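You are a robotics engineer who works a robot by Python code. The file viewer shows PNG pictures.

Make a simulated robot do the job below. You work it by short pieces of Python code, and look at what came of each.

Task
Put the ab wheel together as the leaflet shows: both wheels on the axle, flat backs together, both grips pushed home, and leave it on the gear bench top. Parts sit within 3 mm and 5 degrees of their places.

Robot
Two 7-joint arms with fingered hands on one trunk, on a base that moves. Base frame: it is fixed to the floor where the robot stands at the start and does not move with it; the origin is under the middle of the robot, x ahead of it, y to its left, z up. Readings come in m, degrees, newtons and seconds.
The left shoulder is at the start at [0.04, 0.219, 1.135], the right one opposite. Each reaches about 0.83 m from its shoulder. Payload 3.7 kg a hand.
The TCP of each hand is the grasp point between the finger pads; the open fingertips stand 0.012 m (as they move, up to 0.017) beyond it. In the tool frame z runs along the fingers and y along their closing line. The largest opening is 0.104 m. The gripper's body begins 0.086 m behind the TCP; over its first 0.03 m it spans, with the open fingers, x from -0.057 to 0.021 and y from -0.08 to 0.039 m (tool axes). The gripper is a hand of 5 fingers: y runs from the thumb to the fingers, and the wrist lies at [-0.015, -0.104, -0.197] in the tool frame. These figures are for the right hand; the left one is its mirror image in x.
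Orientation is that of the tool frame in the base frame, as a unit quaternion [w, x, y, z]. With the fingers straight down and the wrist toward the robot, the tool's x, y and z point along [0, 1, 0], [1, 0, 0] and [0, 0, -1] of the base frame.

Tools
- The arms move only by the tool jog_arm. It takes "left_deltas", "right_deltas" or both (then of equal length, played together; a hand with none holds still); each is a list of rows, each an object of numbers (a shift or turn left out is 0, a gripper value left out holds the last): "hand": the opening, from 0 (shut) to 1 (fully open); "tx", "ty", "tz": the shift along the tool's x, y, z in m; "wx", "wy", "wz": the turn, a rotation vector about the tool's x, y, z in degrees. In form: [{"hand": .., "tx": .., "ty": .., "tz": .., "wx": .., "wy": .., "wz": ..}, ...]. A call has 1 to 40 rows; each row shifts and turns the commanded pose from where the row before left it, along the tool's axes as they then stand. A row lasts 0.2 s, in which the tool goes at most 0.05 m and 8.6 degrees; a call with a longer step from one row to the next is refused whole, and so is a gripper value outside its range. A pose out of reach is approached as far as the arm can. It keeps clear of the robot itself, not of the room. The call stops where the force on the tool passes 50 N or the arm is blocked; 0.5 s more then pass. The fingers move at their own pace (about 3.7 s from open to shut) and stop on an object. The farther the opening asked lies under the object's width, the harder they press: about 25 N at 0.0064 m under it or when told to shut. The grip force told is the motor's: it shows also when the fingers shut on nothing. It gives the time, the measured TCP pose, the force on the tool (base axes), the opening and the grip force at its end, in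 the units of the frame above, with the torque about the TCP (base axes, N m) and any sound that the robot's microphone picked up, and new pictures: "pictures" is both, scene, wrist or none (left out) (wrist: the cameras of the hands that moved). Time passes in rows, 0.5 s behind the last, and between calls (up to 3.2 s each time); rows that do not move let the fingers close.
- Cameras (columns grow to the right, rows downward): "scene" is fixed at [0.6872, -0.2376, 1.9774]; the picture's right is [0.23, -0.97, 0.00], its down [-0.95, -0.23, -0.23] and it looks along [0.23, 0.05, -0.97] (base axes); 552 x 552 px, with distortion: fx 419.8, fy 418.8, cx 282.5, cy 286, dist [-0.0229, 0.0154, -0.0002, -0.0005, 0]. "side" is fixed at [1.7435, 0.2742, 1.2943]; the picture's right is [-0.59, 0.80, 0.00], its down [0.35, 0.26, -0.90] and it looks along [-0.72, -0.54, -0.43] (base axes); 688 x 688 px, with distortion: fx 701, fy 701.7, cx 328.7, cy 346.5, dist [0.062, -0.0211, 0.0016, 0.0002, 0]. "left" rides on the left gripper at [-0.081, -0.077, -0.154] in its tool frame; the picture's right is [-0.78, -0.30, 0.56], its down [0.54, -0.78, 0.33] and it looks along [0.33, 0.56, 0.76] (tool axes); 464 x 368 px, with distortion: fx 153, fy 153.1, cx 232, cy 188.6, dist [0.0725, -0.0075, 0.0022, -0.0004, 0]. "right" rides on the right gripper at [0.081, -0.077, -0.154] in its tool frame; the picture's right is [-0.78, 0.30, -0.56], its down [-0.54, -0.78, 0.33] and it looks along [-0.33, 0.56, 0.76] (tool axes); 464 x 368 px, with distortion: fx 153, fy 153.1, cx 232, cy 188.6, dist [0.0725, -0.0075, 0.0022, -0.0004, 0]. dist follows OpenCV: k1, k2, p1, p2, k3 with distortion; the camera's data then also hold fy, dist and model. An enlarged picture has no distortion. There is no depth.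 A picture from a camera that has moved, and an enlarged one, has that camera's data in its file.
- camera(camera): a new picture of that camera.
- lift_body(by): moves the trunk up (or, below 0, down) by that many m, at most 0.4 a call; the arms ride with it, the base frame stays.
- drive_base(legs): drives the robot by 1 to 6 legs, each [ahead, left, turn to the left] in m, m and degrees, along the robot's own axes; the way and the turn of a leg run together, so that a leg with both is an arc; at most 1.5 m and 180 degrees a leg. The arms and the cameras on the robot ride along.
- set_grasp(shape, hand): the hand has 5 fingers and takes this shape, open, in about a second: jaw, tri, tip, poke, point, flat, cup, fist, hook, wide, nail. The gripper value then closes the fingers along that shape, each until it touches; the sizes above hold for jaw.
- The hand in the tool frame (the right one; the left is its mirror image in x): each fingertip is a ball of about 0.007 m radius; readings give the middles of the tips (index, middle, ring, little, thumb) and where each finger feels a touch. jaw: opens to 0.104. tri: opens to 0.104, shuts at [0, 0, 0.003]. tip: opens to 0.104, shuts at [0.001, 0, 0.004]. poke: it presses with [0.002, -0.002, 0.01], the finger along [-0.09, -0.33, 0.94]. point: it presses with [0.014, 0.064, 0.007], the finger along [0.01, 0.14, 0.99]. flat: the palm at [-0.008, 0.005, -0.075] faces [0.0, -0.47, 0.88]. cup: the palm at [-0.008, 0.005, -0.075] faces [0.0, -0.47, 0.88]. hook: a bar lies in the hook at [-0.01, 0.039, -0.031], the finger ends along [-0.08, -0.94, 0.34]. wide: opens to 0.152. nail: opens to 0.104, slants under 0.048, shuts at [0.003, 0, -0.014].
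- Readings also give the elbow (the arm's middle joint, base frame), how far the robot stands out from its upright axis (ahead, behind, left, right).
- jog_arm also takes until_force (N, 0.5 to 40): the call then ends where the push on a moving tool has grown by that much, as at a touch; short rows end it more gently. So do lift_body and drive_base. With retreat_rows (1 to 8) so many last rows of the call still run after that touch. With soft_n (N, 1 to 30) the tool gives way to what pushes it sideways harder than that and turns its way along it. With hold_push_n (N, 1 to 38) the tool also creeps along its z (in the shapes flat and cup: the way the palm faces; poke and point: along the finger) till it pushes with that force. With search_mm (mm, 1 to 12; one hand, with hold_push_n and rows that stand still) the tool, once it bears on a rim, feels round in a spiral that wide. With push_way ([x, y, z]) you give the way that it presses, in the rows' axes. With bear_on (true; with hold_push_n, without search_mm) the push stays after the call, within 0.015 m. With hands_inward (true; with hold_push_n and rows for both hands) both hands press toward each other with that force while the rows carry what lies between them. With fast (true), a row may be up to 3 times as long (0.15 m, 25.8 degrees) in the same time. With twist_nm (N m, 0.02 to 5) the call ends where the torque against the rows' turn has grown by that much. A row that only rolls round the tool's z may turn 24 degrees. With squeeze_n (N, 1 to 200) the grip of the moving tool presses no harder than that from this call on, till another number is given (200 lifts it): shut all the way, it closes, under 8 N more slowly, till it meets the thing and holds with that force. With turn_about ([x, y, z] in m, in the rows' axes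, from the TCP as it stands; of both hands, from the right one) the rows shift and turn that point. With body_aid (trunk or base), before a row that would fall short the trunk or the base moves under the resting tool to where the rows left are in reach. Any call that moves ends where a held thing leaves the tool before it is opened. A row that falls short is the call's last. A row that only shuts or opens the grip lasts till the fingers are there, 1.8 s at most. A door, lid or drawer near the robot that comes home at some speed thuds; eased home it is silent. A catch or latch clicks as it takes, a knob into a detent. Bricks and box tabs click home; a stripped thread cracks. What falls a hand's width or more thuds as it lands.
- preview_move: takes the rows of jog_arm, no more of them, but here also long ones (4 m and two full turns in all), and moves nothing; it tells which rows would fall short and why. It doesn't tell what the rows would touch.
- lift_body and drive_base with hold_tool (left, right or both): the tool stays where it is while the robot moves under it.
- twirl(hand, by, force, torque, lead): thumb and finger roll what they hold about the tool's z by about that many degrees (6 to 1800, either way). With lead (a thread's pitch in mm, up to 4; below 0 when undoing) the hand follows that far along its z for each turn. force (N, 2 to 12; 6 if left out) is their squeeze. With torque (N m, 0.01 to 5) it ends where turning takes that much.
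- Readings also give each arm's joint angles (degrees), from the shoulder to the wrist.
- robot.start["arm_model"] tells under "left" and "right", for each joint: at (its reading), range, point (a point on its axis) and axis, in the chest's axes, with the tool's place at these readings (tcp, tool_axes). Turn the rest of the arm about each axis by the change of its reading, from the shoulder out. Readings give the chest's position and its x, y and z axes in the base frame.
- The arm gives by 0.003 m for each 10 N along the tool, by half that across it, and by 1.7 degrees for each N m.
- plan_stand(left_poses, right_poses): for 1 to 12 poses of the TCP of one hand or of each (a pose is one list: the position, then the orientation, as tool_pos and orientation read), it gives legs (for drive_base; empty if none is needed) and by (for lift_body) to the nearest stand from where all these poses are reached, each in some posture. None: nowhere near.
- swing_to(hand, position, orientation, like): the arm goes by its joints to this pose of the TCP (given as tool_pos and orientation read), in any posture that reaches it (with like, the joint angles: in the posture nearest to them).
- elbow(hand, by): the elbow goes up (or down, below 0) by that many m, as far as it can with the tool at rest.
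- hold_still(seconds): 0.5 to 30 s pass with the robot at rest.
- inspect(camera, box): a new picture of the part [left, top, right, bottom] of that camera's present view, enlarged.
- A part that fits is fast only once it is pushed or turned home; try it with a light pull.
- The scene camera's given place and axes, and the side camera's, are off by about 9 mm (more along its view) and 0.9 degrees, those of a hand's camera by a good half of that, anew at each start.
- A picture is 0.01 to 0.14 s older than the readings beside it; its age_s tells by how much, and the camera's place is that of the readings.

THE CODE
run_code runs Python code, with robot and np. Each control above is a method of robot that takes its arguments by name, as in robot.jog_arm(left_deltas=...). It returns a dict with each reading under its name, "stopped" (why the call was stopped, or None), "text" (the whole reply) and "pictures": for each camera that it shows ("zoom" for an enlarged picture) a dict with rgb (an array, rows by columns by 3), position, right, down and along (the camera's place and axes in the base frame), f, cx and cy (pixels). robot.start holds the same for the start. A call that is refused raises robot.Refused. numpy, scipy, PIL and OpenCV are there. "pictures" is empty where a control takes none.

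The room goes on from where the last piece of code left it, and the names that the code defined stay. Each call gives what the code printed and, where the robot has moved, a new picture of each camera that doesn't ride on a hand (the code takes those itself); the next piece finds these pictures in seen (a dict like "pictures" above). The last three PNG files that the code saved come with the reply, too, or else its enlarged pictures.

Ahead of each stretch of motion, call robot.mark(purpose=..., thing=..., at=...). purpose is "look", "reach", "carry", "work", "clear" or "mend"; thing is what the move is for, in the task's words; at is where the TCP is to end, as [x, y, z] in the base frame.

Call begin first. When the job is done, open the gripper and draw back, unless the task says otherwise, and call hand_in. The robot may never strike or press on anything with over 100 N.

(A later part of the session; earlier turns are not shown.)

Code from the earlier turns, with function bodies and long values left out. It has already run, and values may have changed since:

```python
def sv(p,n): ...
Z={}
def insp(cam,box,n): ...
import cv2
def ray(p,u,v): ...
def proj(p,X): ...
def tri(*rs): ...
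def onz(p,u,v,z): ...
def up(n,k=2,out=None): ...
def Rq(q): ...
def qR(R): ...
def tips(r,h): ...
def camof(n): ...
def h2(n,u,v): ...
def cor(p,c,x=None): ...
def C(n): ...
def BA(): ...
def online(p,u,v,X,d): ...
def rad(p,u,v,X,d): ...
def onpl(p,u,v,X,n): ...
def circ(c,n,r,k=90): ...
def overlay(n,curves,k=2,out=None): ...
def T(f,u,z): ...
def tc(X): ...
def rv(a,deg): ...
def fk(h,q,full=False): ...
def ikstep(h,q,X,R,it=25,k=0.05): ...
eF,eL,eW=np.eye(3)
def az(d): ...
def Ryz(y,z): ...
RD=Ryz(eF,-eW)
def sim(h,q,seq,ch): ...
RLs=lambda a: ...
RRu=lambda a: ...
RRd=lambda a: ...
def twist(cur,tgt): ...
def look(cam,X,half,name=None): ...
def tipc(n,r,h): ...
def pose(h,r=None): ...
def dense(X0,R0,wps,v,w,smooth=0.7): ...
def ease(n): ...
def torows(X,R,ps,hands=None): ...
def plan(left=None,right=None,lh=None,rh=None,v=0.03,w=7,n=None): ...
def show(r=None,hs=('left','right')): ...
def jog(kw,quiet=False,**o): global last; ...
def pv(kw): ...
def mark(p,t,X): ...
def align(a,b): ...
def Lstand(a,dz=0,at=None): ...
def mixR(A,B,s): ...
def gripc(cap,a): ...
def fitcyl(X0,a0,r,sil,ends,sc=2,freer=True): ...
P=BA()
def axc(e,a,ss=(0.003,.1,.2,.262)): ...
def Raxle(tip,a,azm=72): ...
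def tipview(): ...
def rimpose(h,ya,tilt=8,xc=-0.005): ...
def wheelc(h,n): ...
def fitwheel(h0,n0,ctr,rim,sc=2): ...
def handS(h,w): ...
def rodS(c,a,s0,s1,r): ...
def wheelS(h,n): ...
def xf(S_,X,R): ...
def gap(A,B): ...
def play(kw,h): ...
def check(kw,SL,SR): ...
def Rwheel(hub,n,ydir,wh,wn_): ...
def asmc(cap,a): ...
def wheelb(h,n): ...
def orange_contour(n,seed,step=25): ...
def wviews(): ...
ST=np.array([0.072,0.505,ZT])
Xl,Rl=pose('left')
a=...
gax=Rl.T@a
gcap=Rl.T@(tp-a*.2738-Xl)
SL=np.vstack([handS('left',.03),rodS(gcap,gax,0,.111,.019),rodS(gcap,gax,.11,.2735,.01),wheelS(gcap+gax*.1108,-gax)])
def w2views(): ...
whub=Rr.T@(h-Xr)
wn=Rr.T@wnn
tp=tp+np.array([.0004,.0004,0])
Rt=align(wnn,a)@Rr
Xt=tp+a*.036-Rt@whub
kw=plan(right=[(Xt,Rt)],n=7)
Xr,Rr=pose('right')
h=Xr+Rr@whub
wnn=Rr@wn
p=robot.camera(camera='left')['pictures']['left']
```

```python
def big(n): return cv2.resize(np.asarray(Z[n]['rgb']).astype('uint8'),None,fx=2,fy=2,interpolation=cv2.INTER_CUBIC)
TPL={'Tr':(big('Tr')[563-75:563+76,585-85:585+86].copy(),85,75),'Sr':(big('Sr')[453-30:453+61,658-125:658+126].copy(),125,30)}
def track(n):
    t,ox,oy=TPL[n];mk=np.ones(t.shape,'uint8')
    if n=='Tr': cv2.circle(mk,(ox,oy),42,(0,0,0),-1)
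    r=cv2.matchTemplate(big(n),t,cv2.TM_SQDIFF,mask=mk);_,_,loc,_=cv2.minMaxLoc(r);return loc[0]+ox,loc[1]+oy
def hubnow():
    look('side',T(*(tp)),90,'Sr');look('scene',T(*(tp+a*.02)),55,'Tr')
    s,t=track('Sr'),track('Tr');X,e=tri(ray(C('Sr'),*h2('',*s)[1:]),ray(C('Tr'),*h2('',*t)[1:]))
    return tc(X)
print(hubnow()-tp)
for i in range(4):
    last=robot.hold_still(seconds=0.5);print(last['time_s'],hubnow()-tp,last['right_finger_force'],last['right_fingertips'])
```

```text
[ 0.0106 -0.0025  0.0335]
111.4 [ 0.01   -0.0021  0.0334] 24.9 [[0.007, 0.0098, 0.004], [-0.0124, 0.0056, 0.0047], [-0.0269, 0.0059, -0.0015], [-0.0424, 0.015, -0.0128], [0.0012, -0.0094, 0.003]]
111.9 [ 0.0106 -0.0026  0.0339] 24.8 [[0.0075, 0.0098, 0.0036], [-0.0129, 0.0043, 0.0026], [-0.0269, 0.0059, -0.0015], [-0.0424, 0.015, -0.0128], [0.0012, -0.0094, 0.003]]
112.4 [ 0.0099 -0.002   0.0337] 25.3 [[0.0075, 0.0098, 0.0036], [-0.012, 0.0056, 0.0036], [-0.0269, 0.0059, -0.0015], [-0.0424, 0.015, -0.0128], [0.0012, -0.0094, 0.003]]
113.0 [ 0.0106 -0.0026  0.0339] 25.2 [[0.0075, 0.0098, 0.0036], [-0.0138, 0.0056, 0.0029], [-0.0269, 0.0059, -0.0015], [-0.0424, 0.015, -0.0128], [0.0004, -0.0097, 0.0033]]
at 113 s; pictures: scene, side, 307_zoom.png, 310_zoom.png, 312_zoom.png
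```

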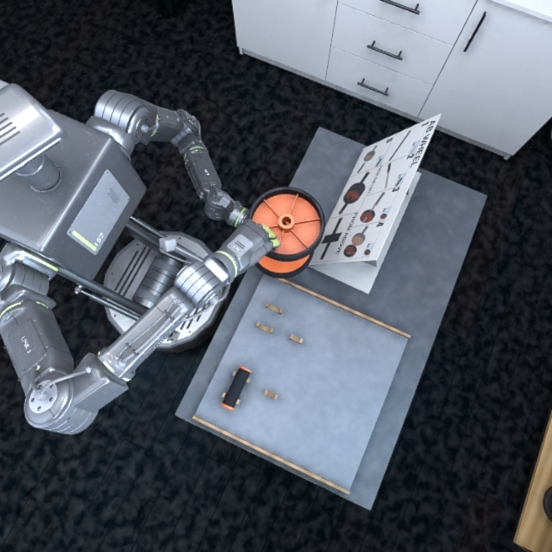

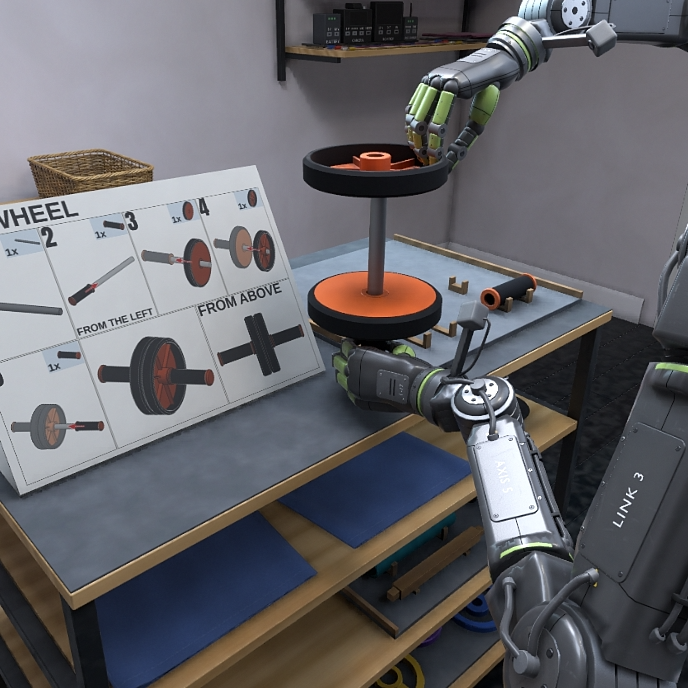

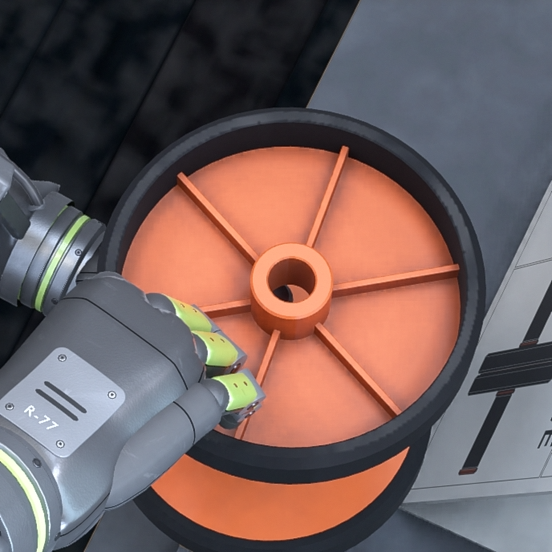

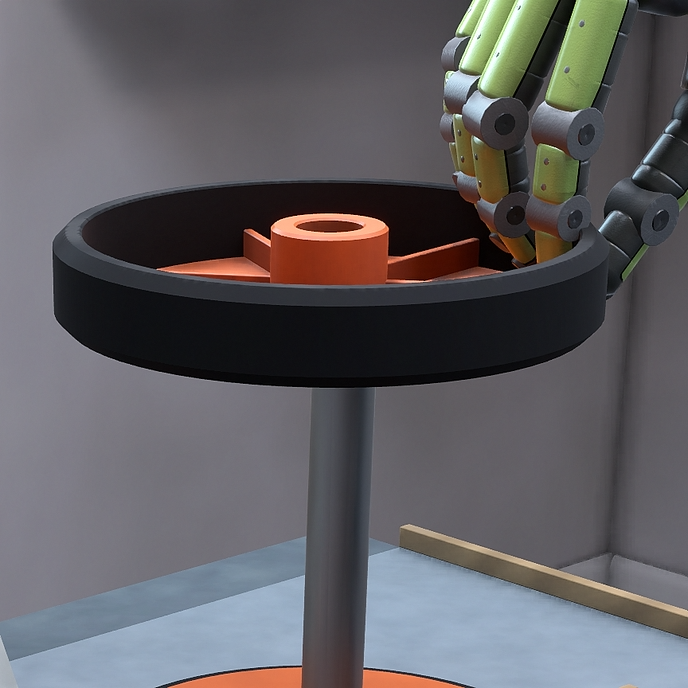

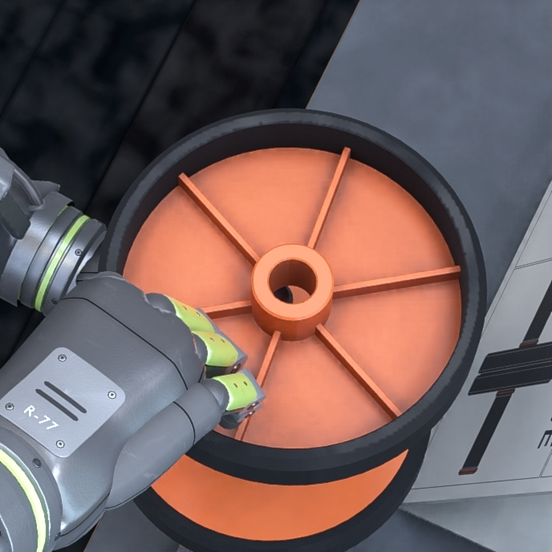

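```python
goal=np.array([0.0004,0.0004,0.0335])
e=np.array([0.0103,-0.0023,0.0337])-goal
for it in range(3):
    Xr,Rr=pose('right');e[2]=0
    kw=plan(right=[(Xr-e,Rr)],n=5 if it==0 else 2);kw['right_deltas']+=[{}]
    jog(kw,quiet=True);e=hubnow()-tp-goal;print(last['time_s'],e)
    if np.hypot(*e[:2])<.0013: break
if np.hypot(*e[:2])<.0013:
    Xr,Rr=pose('right');X0w=Xr.copy();h0=goal[2]+e[2];e[2]=0
    mark('work','second wheel onto axle',Xr-a*.139)
    ps=[(Xr-e*.7-a*s,Rr) for s in [.001,.003,.005,.007,.010,.014,.018,.023,.028,.033,.038]]
    jog({'right_deltas':torows(Xr,Rr,ps)},until_force=3)
    print(hubnow()-tp)
overlay('Sr',[],k=1);overlay('Tr',[],k=1)
```

```text
114.2 [ 0.0003 -0.0007  0.0003]
t 117.1 stopped: stopped in row 11 (right hand): the force on the tool changed by as much as was asked; the commanded pose now lies on the row's line, as far along as the tool got
 * left_touch [[-0.0054, 0.0143, 0.002], [0.0103, 0.0153, 0.004], [0.0274, 0.0131, 0.0011], None, [0.0015, -0.0166, 0.0023]]
 * right_touch [[0.0094, 0.0061, 0.0031], [-0.0122, -0.0009, 0.0019], [-0.0273, 0.0003, -0.0024], None, [0.0003, -0.0069, 0.0038]]
 * right joints allow a turn about the tool's z of [10.0, -160.0]
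 * stopped in row 11 (right hand) the force on the tool changed by as much as was asked; the commanded pose now lies on the row's line, as far along as the tool got
right X [0.0343 0.4373 1.0862] x [-0.973  0.227 -0.026] y [0.209 0.928 0.308] z [ 0.094  0.295 -0.951]
   F [-1.5  0.1 -0.8] T [-0.1   0.04  0.03] w 0.0025 g 25.1 q [114.1, 27.9, -99.9, 103.5, 115.3, -32.1, -6.9] elb [-0.096  0.004  1.25 ]
   tips [[0.0067, 0.0094, 0.0041], [-0.0126, 0.0047, 0.0029], [-0.0271, 0.0053, -0.0018], [-0.0424, 0.015, -0.0128], [0.001, -0.0113, 0.0028]]
chest [-0.3993  0.3542  1.1353]
[-0.0016 -0.0013  0.0081]
at 117 s; pictures: scene, side, o_Sr.png, o_Tr.png
```

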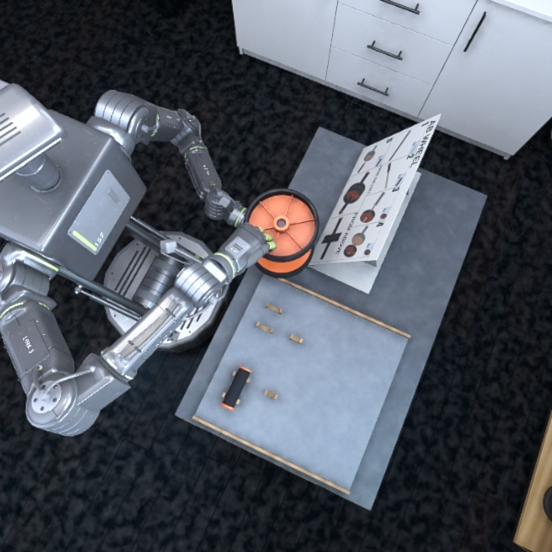

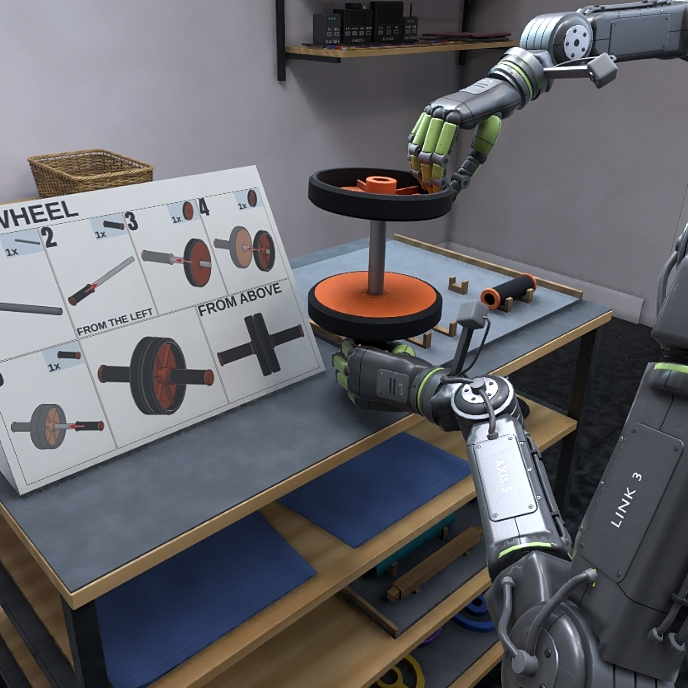

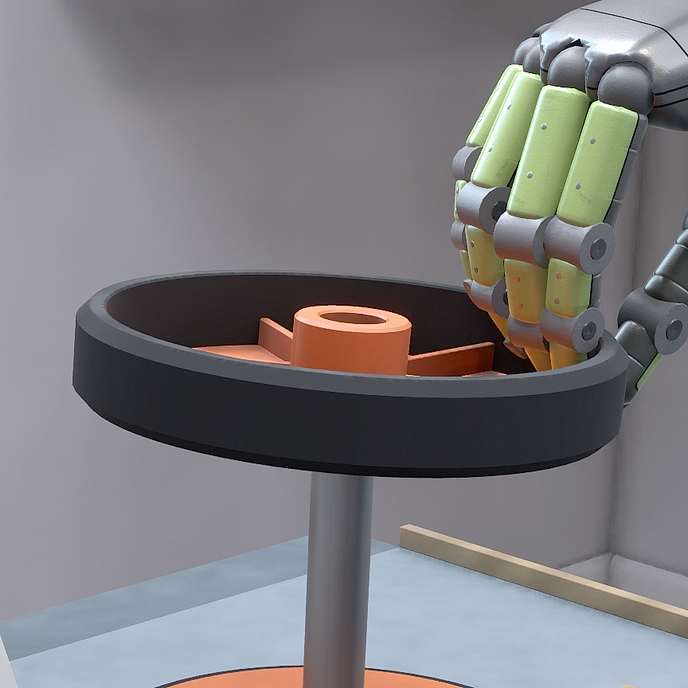

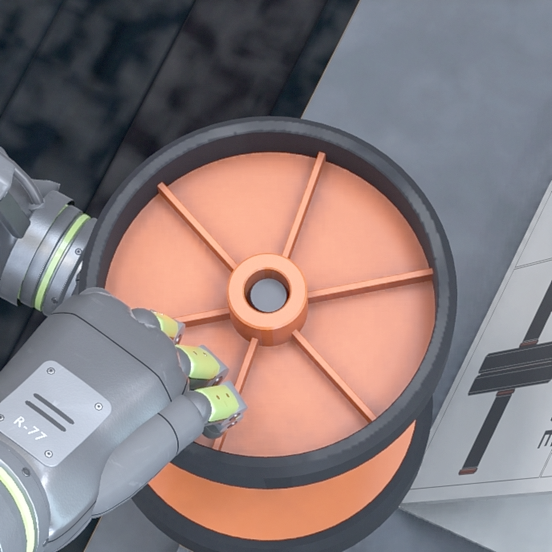

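```python
Xr,Rr=pose('right')
Rt=rv(az(151),8)@Rr
ps=[(Xr+[0,0,.002],mixR(Rr,Rt,.35)),(Xr+[0,0,.002],mixR(Rr,Rt,.7)),(Xr+[0,0,.001],Rt)]+[(Xr-a*s,Rt) for s in np.r_[.002,np.linspace(.006,.101,20),.104,.107,.109,.110]]
kw={'right_deltas':torows(Xr,Rr,ps)}
if pv(kw): jog(kw,until_force=4);show(hs=['left'])
n=look('side',T(*(tp-a*.09)),100,'Sr');overlay(n,wheelc(tp-a*.105,a))
n=look('left',T(*(tp-a*.13)),90,'Lr');overlay(n,[])
```

```text
28 rows: every row is in reach
t 120.5 stopped: stopped in row 14 (right hand): the force on the tool changed by as much as was asked; the commanded pose now lies on the row's line, as far along as the tool got
 * left_touch [[-0.0065, 0.0142, 0.0022], [0.0111, 0.0136, 0.0032], [0.0279, 0.0129, -0.0003], None, [0.0012, -0.0176, 0.0014]]
 * right_touch [[0.0083, 0.0053, 0.0035], [-0.0124, 0.001, 0.0022], [-0.0262, 0.0031, -0.0041], None, [-0.0004, -0.0065, 0.0033]]
 * right joints allow a turn about the tool's z of [120.0, -150.0]
 * stopped in row 14 (right hand) the force on the tool changed by as much as was asked; the commanded pose now lies on the row's line, as far along as the tool got
right X [0.0344 0.4376 1.0435] x [-0.973  0.228  0.019] y [0.228 0.958 0.176] z [ 0.021  0.176 -0.984]
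   F [ 0.3  0.7 -2.9] T [-0.14  0.06 -0.04] w 0.0008 g 24.5 q [112.7, 23.6, -102.8, 100.3, 115.8, -36.4, -6.5] elb [-0.081  0.022  1.247]
   tips [[0.0071, 0.0097, 0.0032], [-0.014, 0.004, 0.0033], [-0.0271, 0.0053, -0.0018], [-0.0424, 0.015, -0.0128], [0.0024, -0.0115, 0.0028]]
chest [-0.3991  0.3542  1.1343]
t 120.5 stopped: stopped in row 14 (right hand): the force on the tool changed by as much as was asked; the commanded pose now lies on the row's line, as far along as the tool got
 * left_touch [[-0.0065, 0.0142, 0.0022], [0.0111, 0.0136, 0.0032], [0.0279, 0.0129, -0.0003], None, [0.0012, -0.0176, 0.0014]]
 * right_touch [[0.0083, 0.0053, 0.0035], [-0.0124, 0.001, 0.0022], [-0.0262, 0.0031, -0.0041], None, [-0.0004, -0.0065, 0.0033]]
 * right joints allow a turn about the tool's z of [120.0, -150.0]
 * stopped in row 14 (right hand) the force on the tool changed by as much as was asked; the commanded pose now lies on the row's line, as far along as the tool got
left X [0.0756 0.5085 0.8879] x [-0.112  0.13  -0.985] y [0.648 0.761 0.026] z [ 0.753 -0.636 -0.17 ]
   F [ 0.3  0.9 -1.3] T [-0.06 -0.   -0.01] w 0.0221 g 25.3 q [-5.0, 34.3, -29.5, 125.4, -40.5, -42.9, 148.8] elb [-0.37   0.745  0.866]
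   tips [[-0.0061, 0.018, 0.0026], [0.0119, 0.0194, 0.0038], [0.0281, 0.0184, -0.0008], [0.0431, 0.0162, -0.012], [0.0009, -0.0222, 0.0028]]
chest [-0.3991  0.3542  1.1343]
at 121 s; pictures: scene, side, o_Sr.png, o_Lr.png
```

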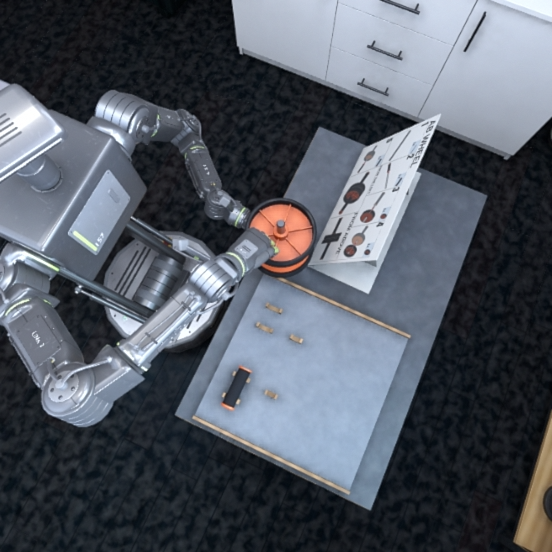

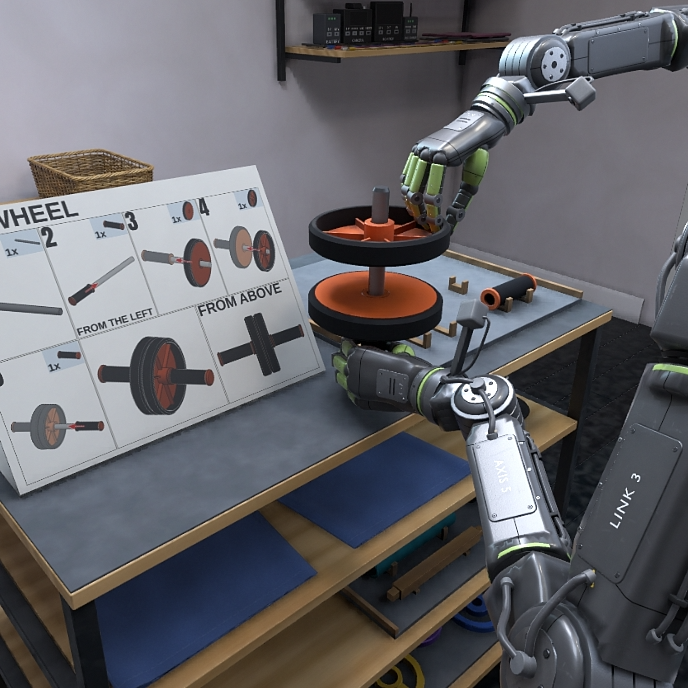

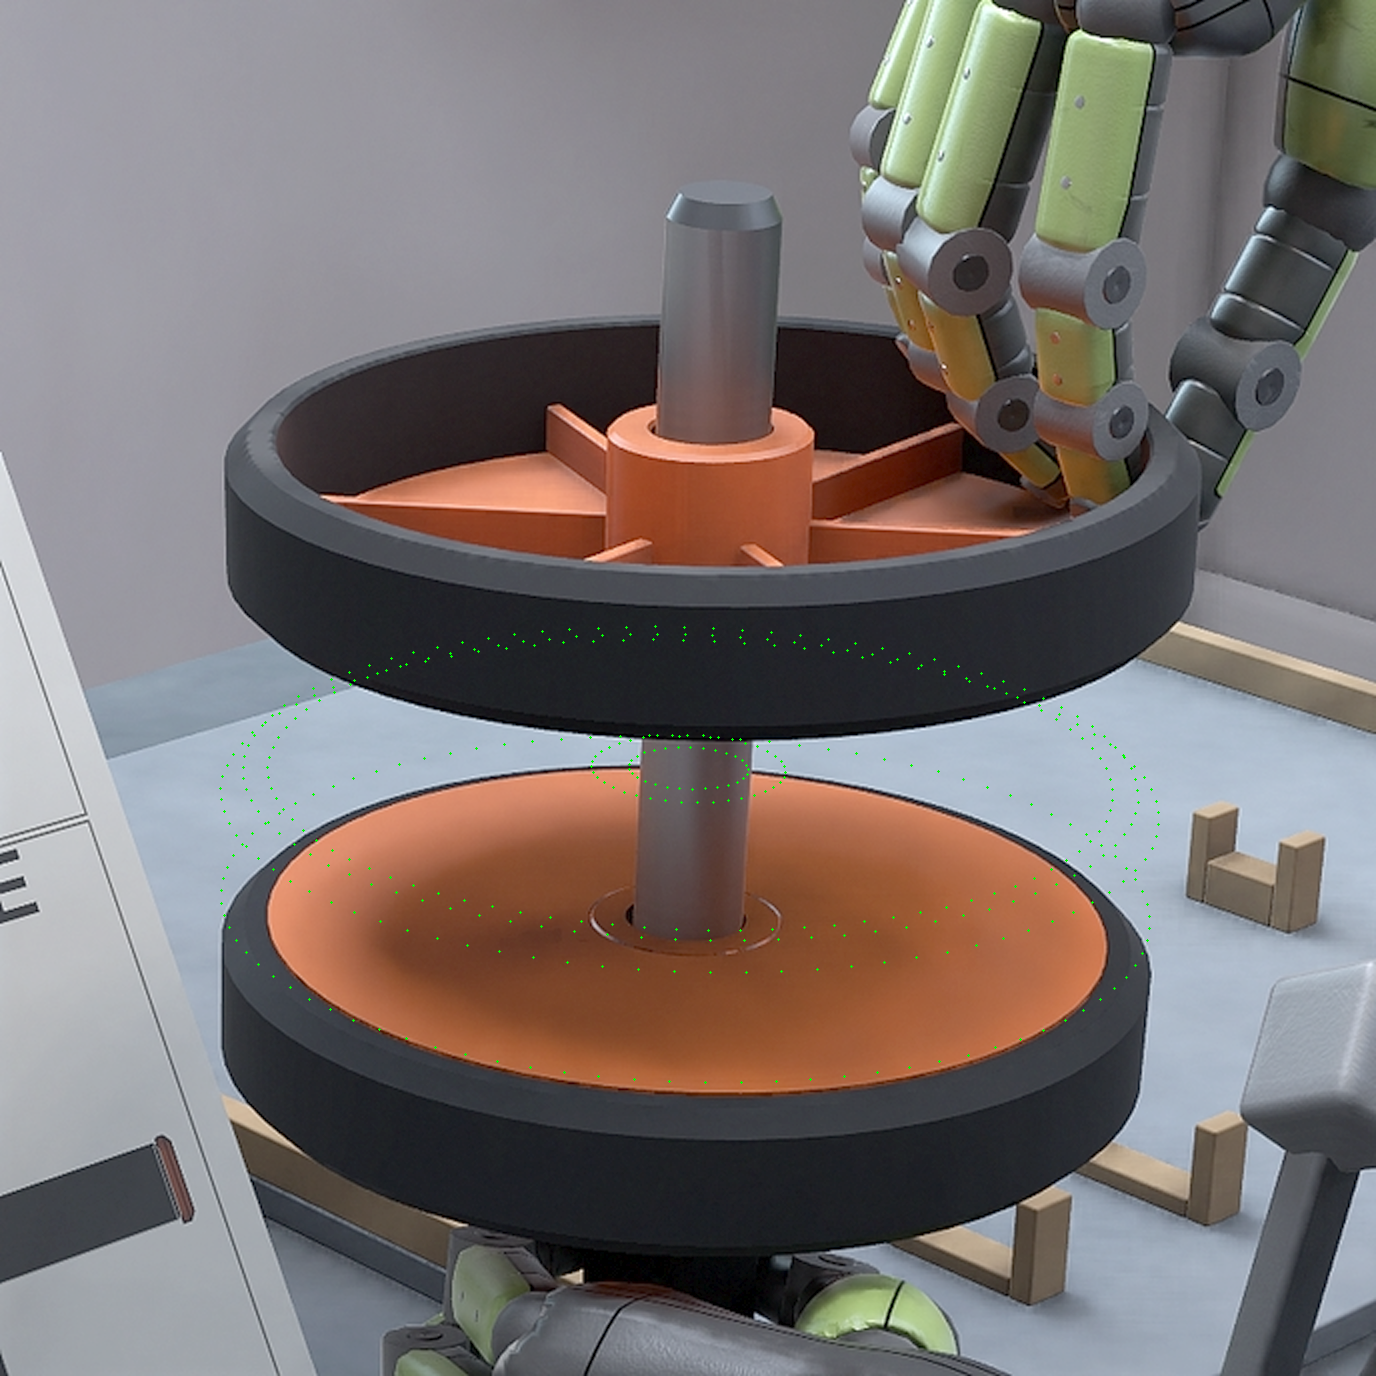

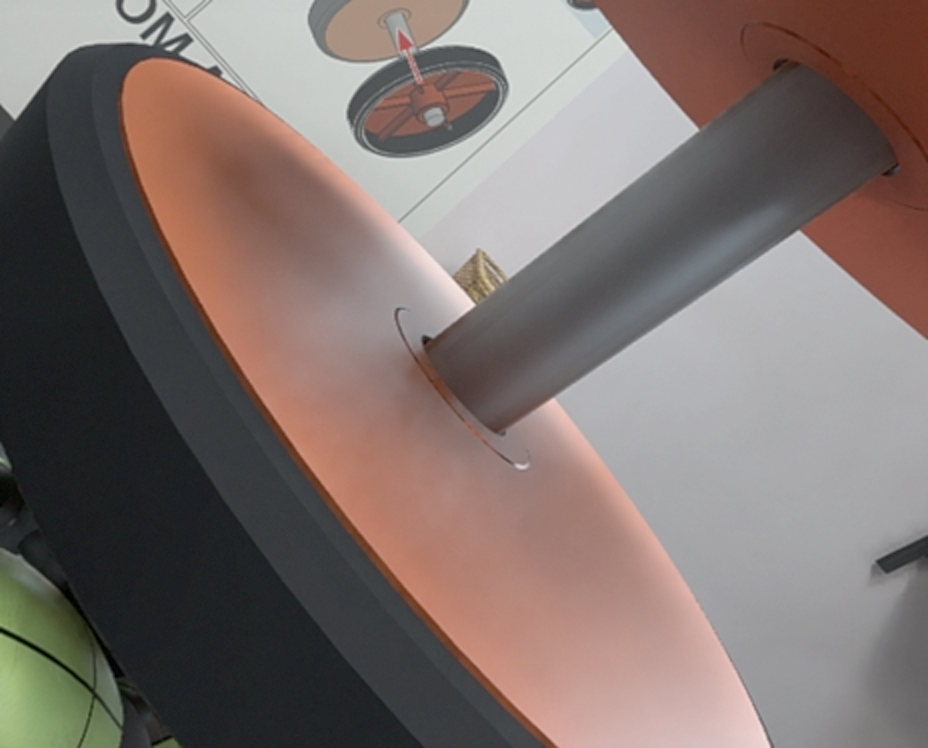

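```python
Xr,Rr=pose('right')
Rt=rv(az(151),4)@Rr
ss=np.r_[0,.001,.003,np.linspace(.007,.057,11),.060,.063,.065,.066]
ps=[(Xr-a*s+np.array([.001,.0005,0])*min(1,i/3),mixR(Rr,Rt,min(1,(i+1)/8))) for i,s in enumerate(ss)]
kw={'right_deltas':torows(Xr,Rr,ps)}
if pv(kw): jog(kw,until_force=6,squeeze_n=9);show(hs=['left'])
n=look('side',T(*(tp-a*.09)),100,'Sr');overlay(n,wheelc(tp-a*.105,a))
n=look('left',T(*(tp-a*.13)),90,'Lr');overlay(n,[])
```

```text
18 rows: every row is in reach
t 124.5 stopped: None
 * left_touch [[-0.0058, 0.0142, 0.0025], [0.011, 0.0144, 0.0035], [0.0279, 0.0126, 0.0], None, [-0.0002, -0.0177, 0.0015]]
 * right_touch [[0.0071, 0.0036, 0.003], [-0.0108, -0.0002, 0.0028], [-0.0274, 0.0003, -0.0021], None, [-0.0022, -0.0062, 0.0041]]
 * right joints allow a turn about the tool's z of [10.0, -150.0]
right X [0.0352 0.4381 0.9776] x [-0.973  0.23   0.035] y [0.232 0.966 0.115] z [-0.008  0.12  -0.993]
   F [-0.6 -1.   2.4] T [-0.01  0.03 -0.04] w 0.0034 g 8.8 q [108.5, 20.8, -108.0, 99.7, 111.2, -33.0, -5.2] elb [-0.072  0.039  1.225]
   tips [[0.0071, 0.0087, 0.0037], [-0.0115, 0.0049, 0.003], [-0.027, 0.0063, -0.0008], [-0.0418, 0.0152, -0.0133], [0.0002, -0.0122, 0.0033]]
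chest [-0.3994  0.354   1.1344]
t 124.5 stopped: None
 * left_touch [[-0.0058, 0.0142, 0.0025], [0.011, 0.0144, 0.0035], [0.0279, 0.0126, 0.0], None, [-0.0002, -0.0177, 0.0015]]
 * right_touch [[0.0071, 0.0036, 0.003], [-0.0108, -0.0002, 0.0028], [-0.0274, 0.0003, -0.0021], None, [-0.0022, -0.0062, 0.0041]]
 * right joints allow a turn about the tool's z of [10.0, -150.0]
left X [0.0747 0.5074 0.8867] x [-0.112  0.13  -0.985] y [0.648 0.761 0.026] z [ 0.753 -0.636 -0.17 ]
   F [ 0.8  0.8 -5. ] T [-0.01 -0.01  0.02] w 0.0222 g 25.4 q [-5.1, 34.3, -29.5, 125.3, -40.7, -42.8, 148.9] elb [-0.37   0.745  0.866]
   tips [[-0.0061, 0.018, 0.0026], [0.0119, 0.0194, 0.0038], [0.0281, 0.0184, -0.0008], [0.0431, 0.0162, -0.012], [-0.0001, -0.0214, 0.0036]]
chest [-0.3994  0.354   1.1344]
at 124 s; pictures: scene, side, o_Sr.png, o_Lr.png
```

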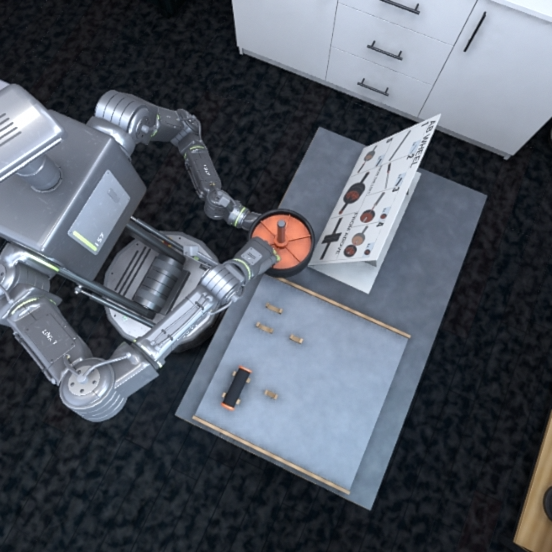

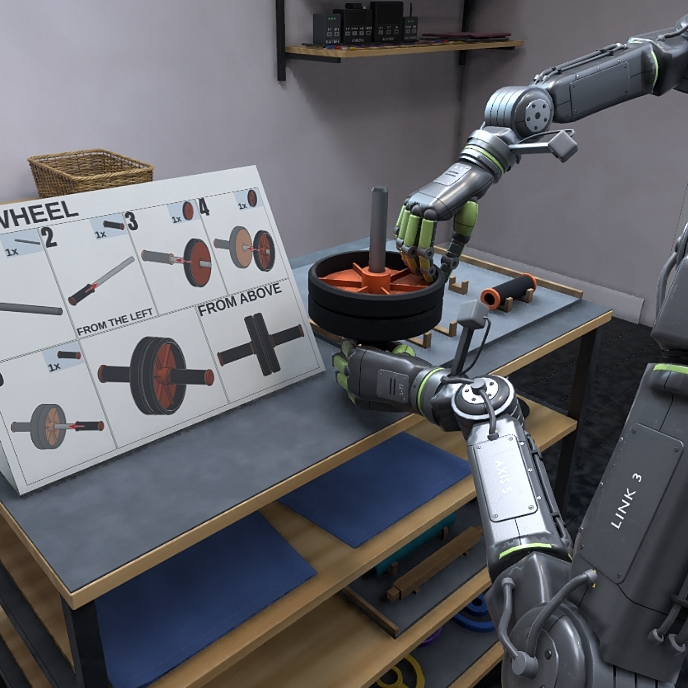

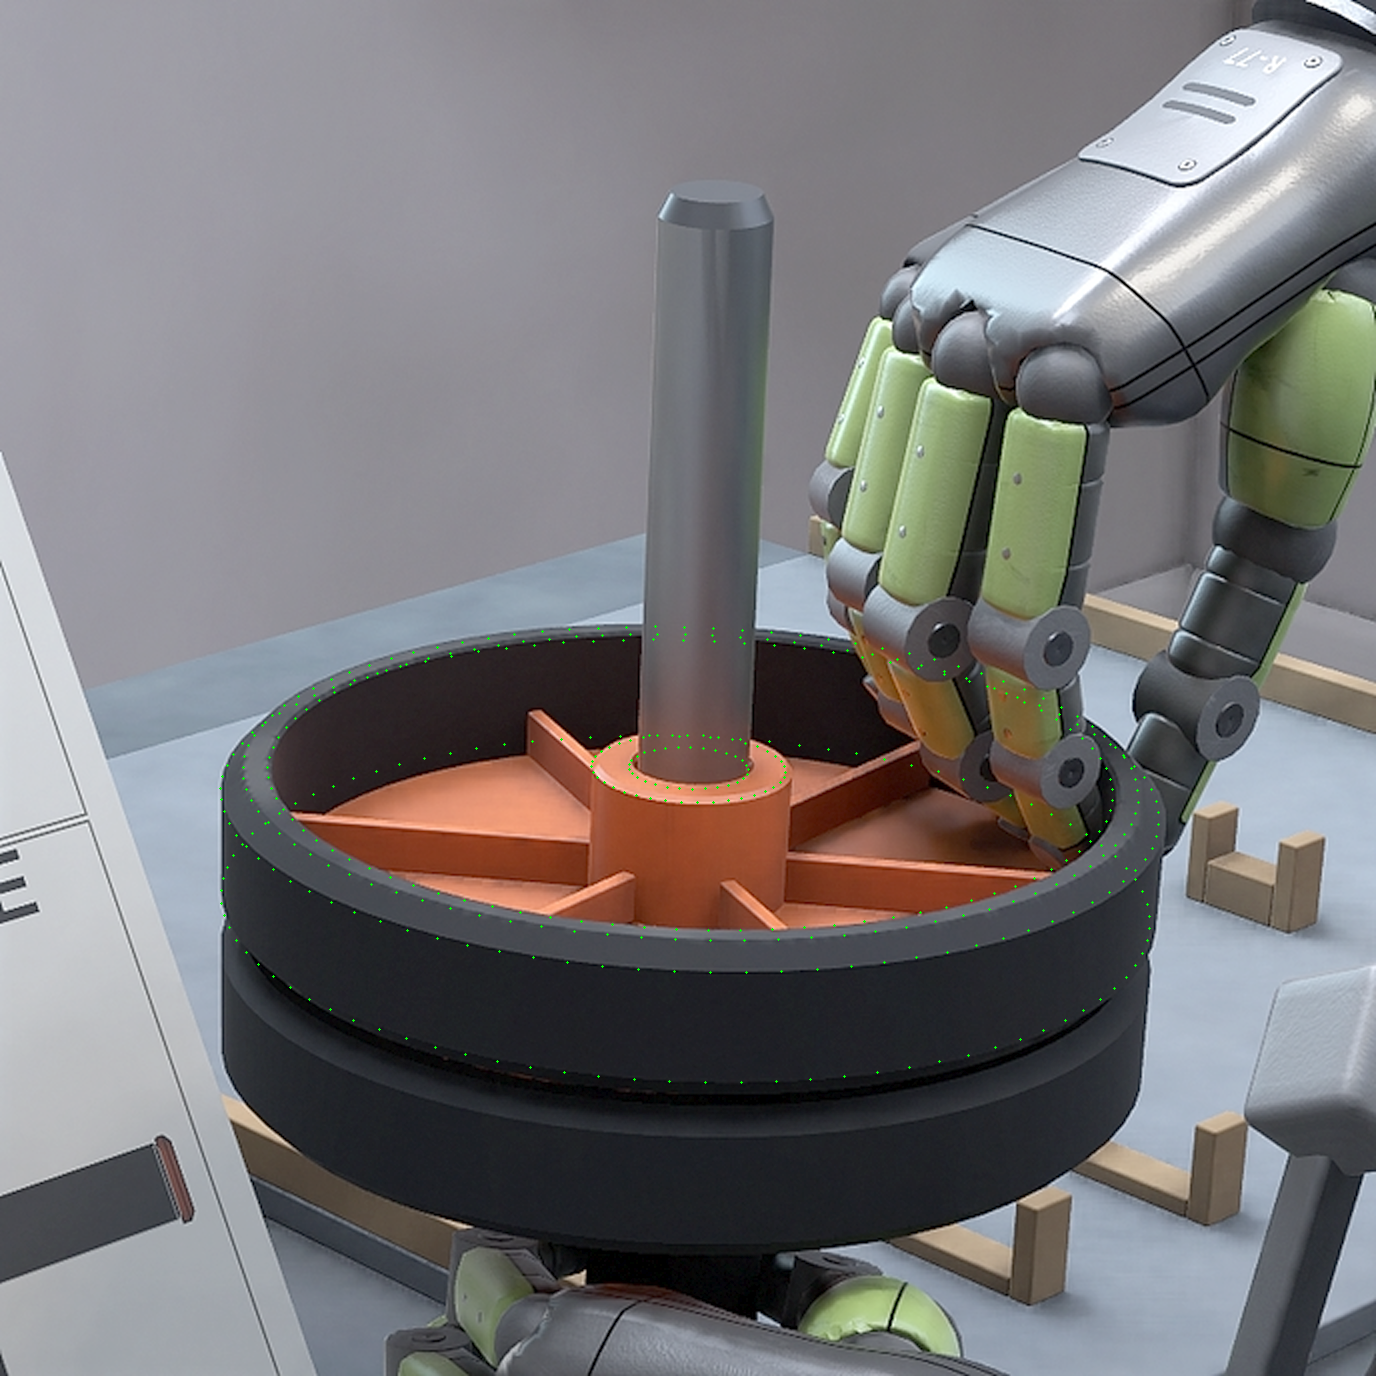

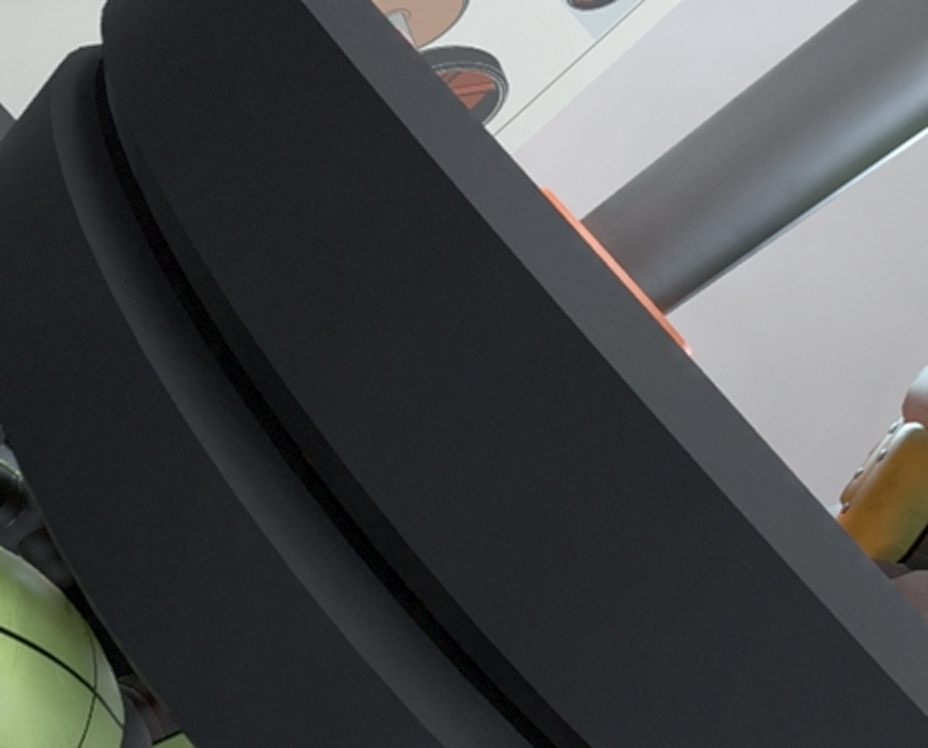

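```python
Xr,Rr=pose('right')
mark('clear','second wheel',Xr+[0,0,.045])
jog({'right_deltas':torows(Xr,Rr,[(Xr+[0,0,.001],Rr)],[0.22])+[{'hand':0.22}]},quiet=True)
Xr,Rr=pose('right');Xl,Rl=pose('left');print(last['right_width'])
RG2=rv(eL,-8)@rv(eF,-3)@RD
XG2=np.array([0.1178,0.1444,0.8526])+0.002*RG2[:,2]
kw=plan(right=[(Xr+[0,-.002,.04],Rr),([.055,.36,1.02],mixR(Rr,RG2,.25)),([.10,.19,.955],mixR(Rr,RG2,.9)),(XG2-.045*RG2[:,2],RG2)],left=[(Xl-[0,0,.002],Rl)],rh=lambda s:0.22 if s<.2 else 0.55,v=.024)
SL=np.vstack([handS('left',.03),rodS(gcap,gax,0,.111,.019),rodS(gcap,gax,.11,.2735,.01),wheelS(gcap+gax*.1108,-gax),wheelS(gcap+gax*.169,gax)])
check(kw,SL,handS('right',.04))
if pv(kw):
    mark('reach','second grip',XG2);jog(kw,squeeze_n=200)
    n=look('right',T(*XG2),60,'Re');overlay(n,[np.array(list(P.values()))]+tipc(n,last,'right'))
    print({k:np.round((proj(C(n),P[k])[0]+.5)*2-.5,1).tolist() for k in P if k[:2]=='g2'},{k:tc(P[k]) for k in P if k[:2]=='g2'})
```

```text
0.0188
gap [-15   0  18  21  23  35  52  72  93 116 140 163 186 181 176 173 169 167 167]
leaf [50 50 50 50 50 50 50 50 50 50 50 50 50 50 50 50 50 50 50]
zl [813 813 813 813 812 812 812 812 812 812 812 812 811 811 811 811 811 811 811]
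zr [ 967  983 1000 1003 1004 1005 1005 1002  996  988  979  968  956  944  930  912  894  883  879]
19 rows: every row is in reach
t 130.2 stopped: None
 * left_touch [[-0.0061, 0.0141, 0.0023], [0.0107, 0.0139, 0.0042], [0.0277, 0.0131, 0.001], None, [0.0001, -0.0181, 0.0013]]
 * left joints allow a turn about the tool's z of [30.0, -130.0]
 * right joints allow a turn about the tool's z of [110.0, -40.0]
left X [0.0742 0.5068 0.8862] x [-0.11   0.135 -0.985] y [0.648 0.761 0.031] z [ 0.754 -0.634 -0.171]
   F [-0.3 -0.9 -0.6] T [ 0.02 -0.01  0.01] w 0.0218 g 24.9 q [-5.2, 34.2, -29.4, 125.0, -41.0, -42.5, 149.0] elb [-0.367  0.747  0.868]
   tips [[-0.0059, 0.0182, 0.0041], [0.0119, 0.0194, 0.0038], [0.0281, 0.0184, -0.0008], [0.0431, 0.0162, -0.012], [-0.0018, -0.0215, 0.0029]]
right X [0.1127 0.1466 0.8972] x [ 0.003  0.999 -0.052] y [0.99  0.005 0.141] z [ 0.141 -0.052 -0.989]
   F [ 0.   0.3 -0.5] T [-0.02 -0.    0.  ] w 0.0562 g 0.0 q [107.9, 49.4, -123.6, 118.8, 40.6, -59.5, 88.5] elb [-0.152 -0.097  1.193]
   tips [[0.005, 0.0365, 0.0046], [-0.0111, 0.0361, 0.0042], [-0.0278, 0.0359, 0.0015], [-0.0416, 0.0381, -0.0128], [-0.0003, -0.0377, 0.0027]]
chest [-0.4008  0.352   1.1352]
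{'g2FL': [343.8, 435.4], 'g2NL': [603.1, 578.4], 'g2FR': [415.7, 245.0], 'g2NR': [641.7, 390.6], 'g2cap': [713.7, 530.8]} {'g2FL': array([0.0963, 0.1622, 0.852 ]), 'g2NL': array([0.0965, 0.1023, 0.8521]), 'g2FR': array([0.1374, 0.1624, 0.852 ]), 'g2NR': array([0.1375, 0.1023, 0.852 ]), 'g2cap': array([0.1179, 0.0763, 0.8516])}
at 130 s; pictures: scene, side, o_Re.png
```

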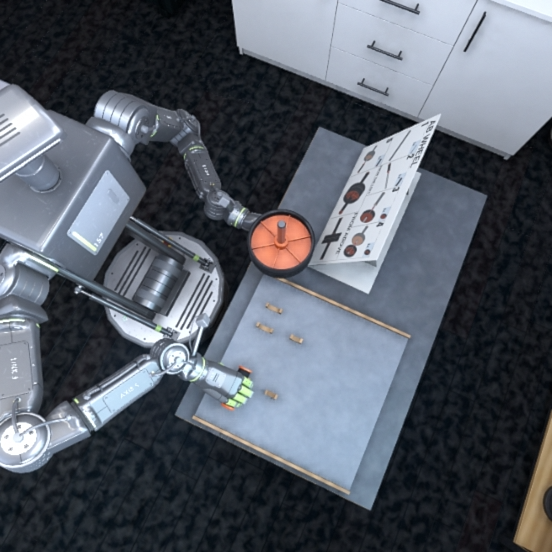

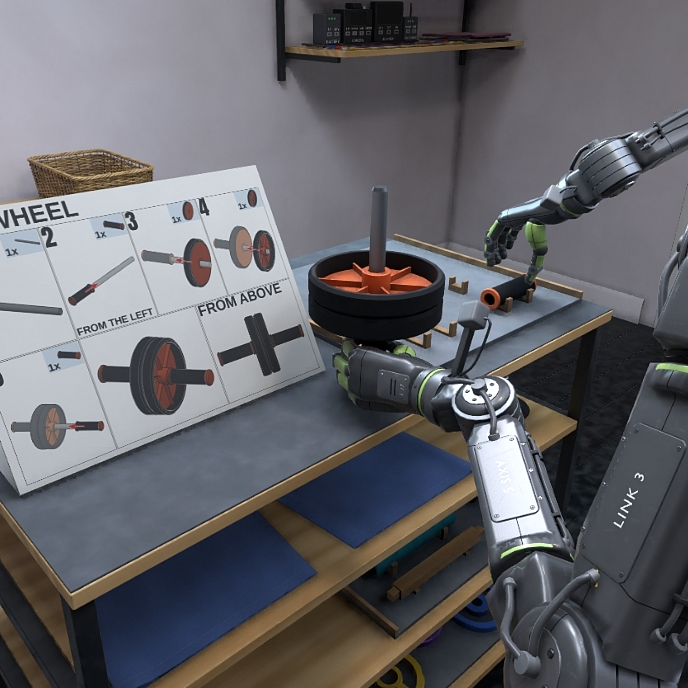

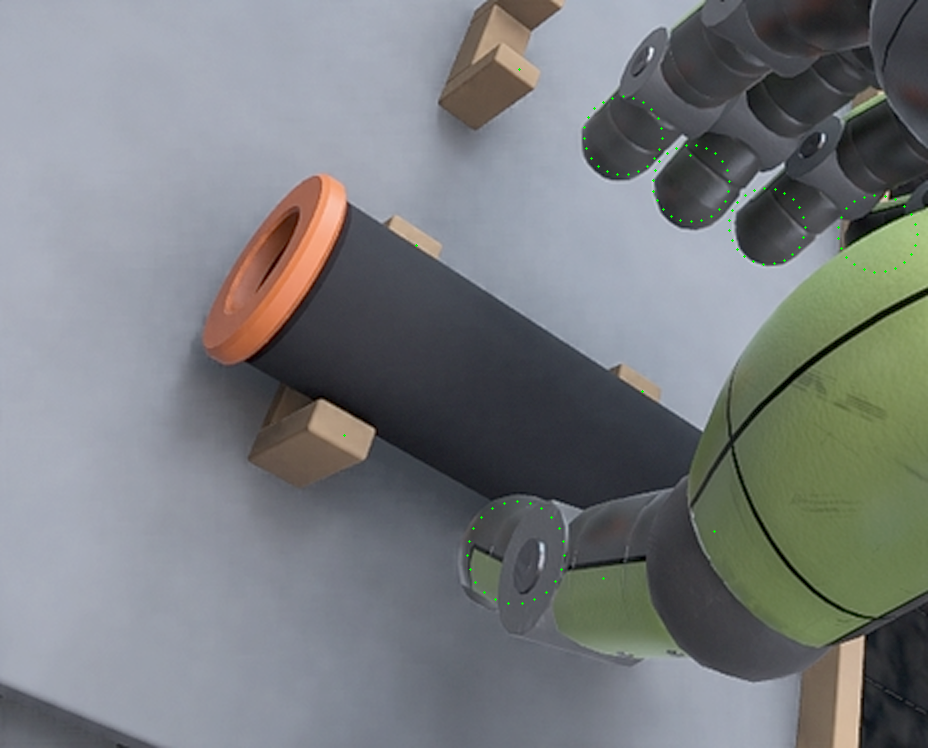

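```python
XG2=np.array([0.1180,0.1441,0.8524])+0.002*RG2[:,2]
kw=plan(right=[(XG2,RG2)],v=0.007);kw['right_deltas']+=[{}]
jog(kw,until_force=6)
if last['stopped'] is None:
    jog({'right_deltas':[{'hand':0.0}]})
    n=look('right',T(*XG2),60,'Rf');overlay(n,[np.array(list(P.values()))]+tipc(n,last,'right'))
Xr,Rr=pose('right');Xl,Rl=pose('left')
g2ax=Rr.T@eL;g2m=Rr.T@(np.array([0.118,0.1875,0.8526])-Xr);print(g2ax,g2m)
def Rgrip(mouth,a,azm):
    R=RRd(azm);R=align(R@g2ax,-a)@R;return np.array(mouth)-R@g2m,R
SR=np.vstack([handS('right',.03),rodS(g2m,-g2ax,0,.111,.019)])
ch=tc(last['chest position'])
for azm in (5,15,25):
    Xe,Re=Rgrip(tp-a*.104,a,azm);print(azm,'hand gap',gap(xf(handS('left',.03),Xl,Rl),xf(handS('right',.03),Xe,Re)),'all',gap(xf(SL[len(handS('left',.03)):][-140:],Xl,Rl),xf(handS('right',.03),Xe,Re)))
Xt,Rt=Rgrip(tp+a*.014,a,15)
kw=plan(right=[(Xr+[0,0,.03],Rr),(Xr+[0,.02,.085],mixR(Rr,Rt,.12)),([.10,.30,1.09],mixR(Rr,Rt,.6)),(Xt+[.003,-.045,.018],mixR(Rr,Rt,.97)),(Xt,Rt)],v=.022,w=6.5)
check(kw,SL,SR);pv(kw)
```

```text
t 133.1 stopped: None
 * left_touch [[-0.0058, 0.014, 0.0019], [0.0109, 0.0141, 0.0034], [0.0272, 0.0126, 0.0006], None, [0.0, -0.0188, 0.0019]]
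 * right joints allow a turn about the tool's z of [110.0, -40.0]
right X [0.1161 0.1427 0.8494] x [ 0.013  0.998 -0.054] y [ 0.99  -0.005  0.14 ] z [ 0.139 -0.055 -0.989]
   F [-0.2 -1.7  0.3] T [0.01 0.03 0.02] w 0.0562 g 0.1 q [100.8, 47.7, -124.7, 115.2, 32.9, -57.5, 93.1] elb [-0.133 -0.09   1.165]
   tips [[0.005, 0.0365, 0.0046], [-0.0111, 0.0361, 0.0042], [-0.0278, 0.0359, 0.0015], [-0.0416, 0.0381, -0.0128], [-0.0003, -0.0377, 0.0027]]
chest [-0.4     0.3533  1.135 ]
t 135.0 stopped: None
 * left_mean force [-0.14, 0.16, -0.06]
 * left_touch [[-0.0059, 0.0142, 0.002], [0.0106, 0.0141, 0.004], [0.0259, 0.0132, 0.0012], None, [0.0001, -0.0176, 0.0023]]
 * right_mean force [-0.29, -0.9, 0.04]
 * right_touch [[0.0066, 0.0148, 0.0018], [-0.0118, 0.0162, 0.002], [-0.0284, 0.0155, 0.0007], None, [0.0011, -0.0149, 0.0018]]
 * right joints allow a turn about the tool's z of [110.0, -40.0]
right X [0.1164 0.1424 0.8495] x [ 0.009  0.998 -0.056] y [ 0.99  -0.001  0.14 ] z [ 0.14  -0.057 -0.989]
   F [ 2.8 -0.6 -0.2] T [-0.06 -0.01  0.11] w 0.022 g 24.6 q [100.9, 47.8, -124.7, 115.2, 32.9, -57.4, 93.0] elb [-0.133 -0.09   1.165]
   tips [[0.0055, 0.0187, 0.0042], [-0.0109, 0.0195, 0.0034], [-0.0283, 0.02, -0.0003], [-0.042, 0.0153, -0.0137], [0.0013, -0.0198, 0.0031]]
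chest [-0.3996  0.3531  1.135 ]
[ 0.9984 -0.0011 -0.0568] [ 0.0448  0.0019 -0.0054]
5 hand gap 0.04055064584839094 all 0.020260996165199618
15 hand gap 0.04696720954054967 all 0.020218244341423264
25 hand gap 0.057095303458926466 all 0.020198913032038145
gap [158 160 164 165 163 163 164 165 166 157 146 136 127 120 114 110 108 107  94  80  66  54  42  29  15   7   5]
leaf [51 51 51 51 51 51 51 51 51 51 51 51 51 51 51 51 51 51 51 51 51 51 51 51 51 51 51]
zl [812 812 812 812 812 812 812 812 812 812 812 812 812 812 812 812 812 812 812 812 812 812 812 812 812 812 812]
zr [ 837  848  866  886  904  921  937  953  969  984  998 1011 1024 1027 1026 1027 1030 1033 1037 1041 1045 1046 1046 1042 1034 1028 1026]
27 rows: every row is in reach
at 135 s; pictures: scene, side, o_Rf.png
```

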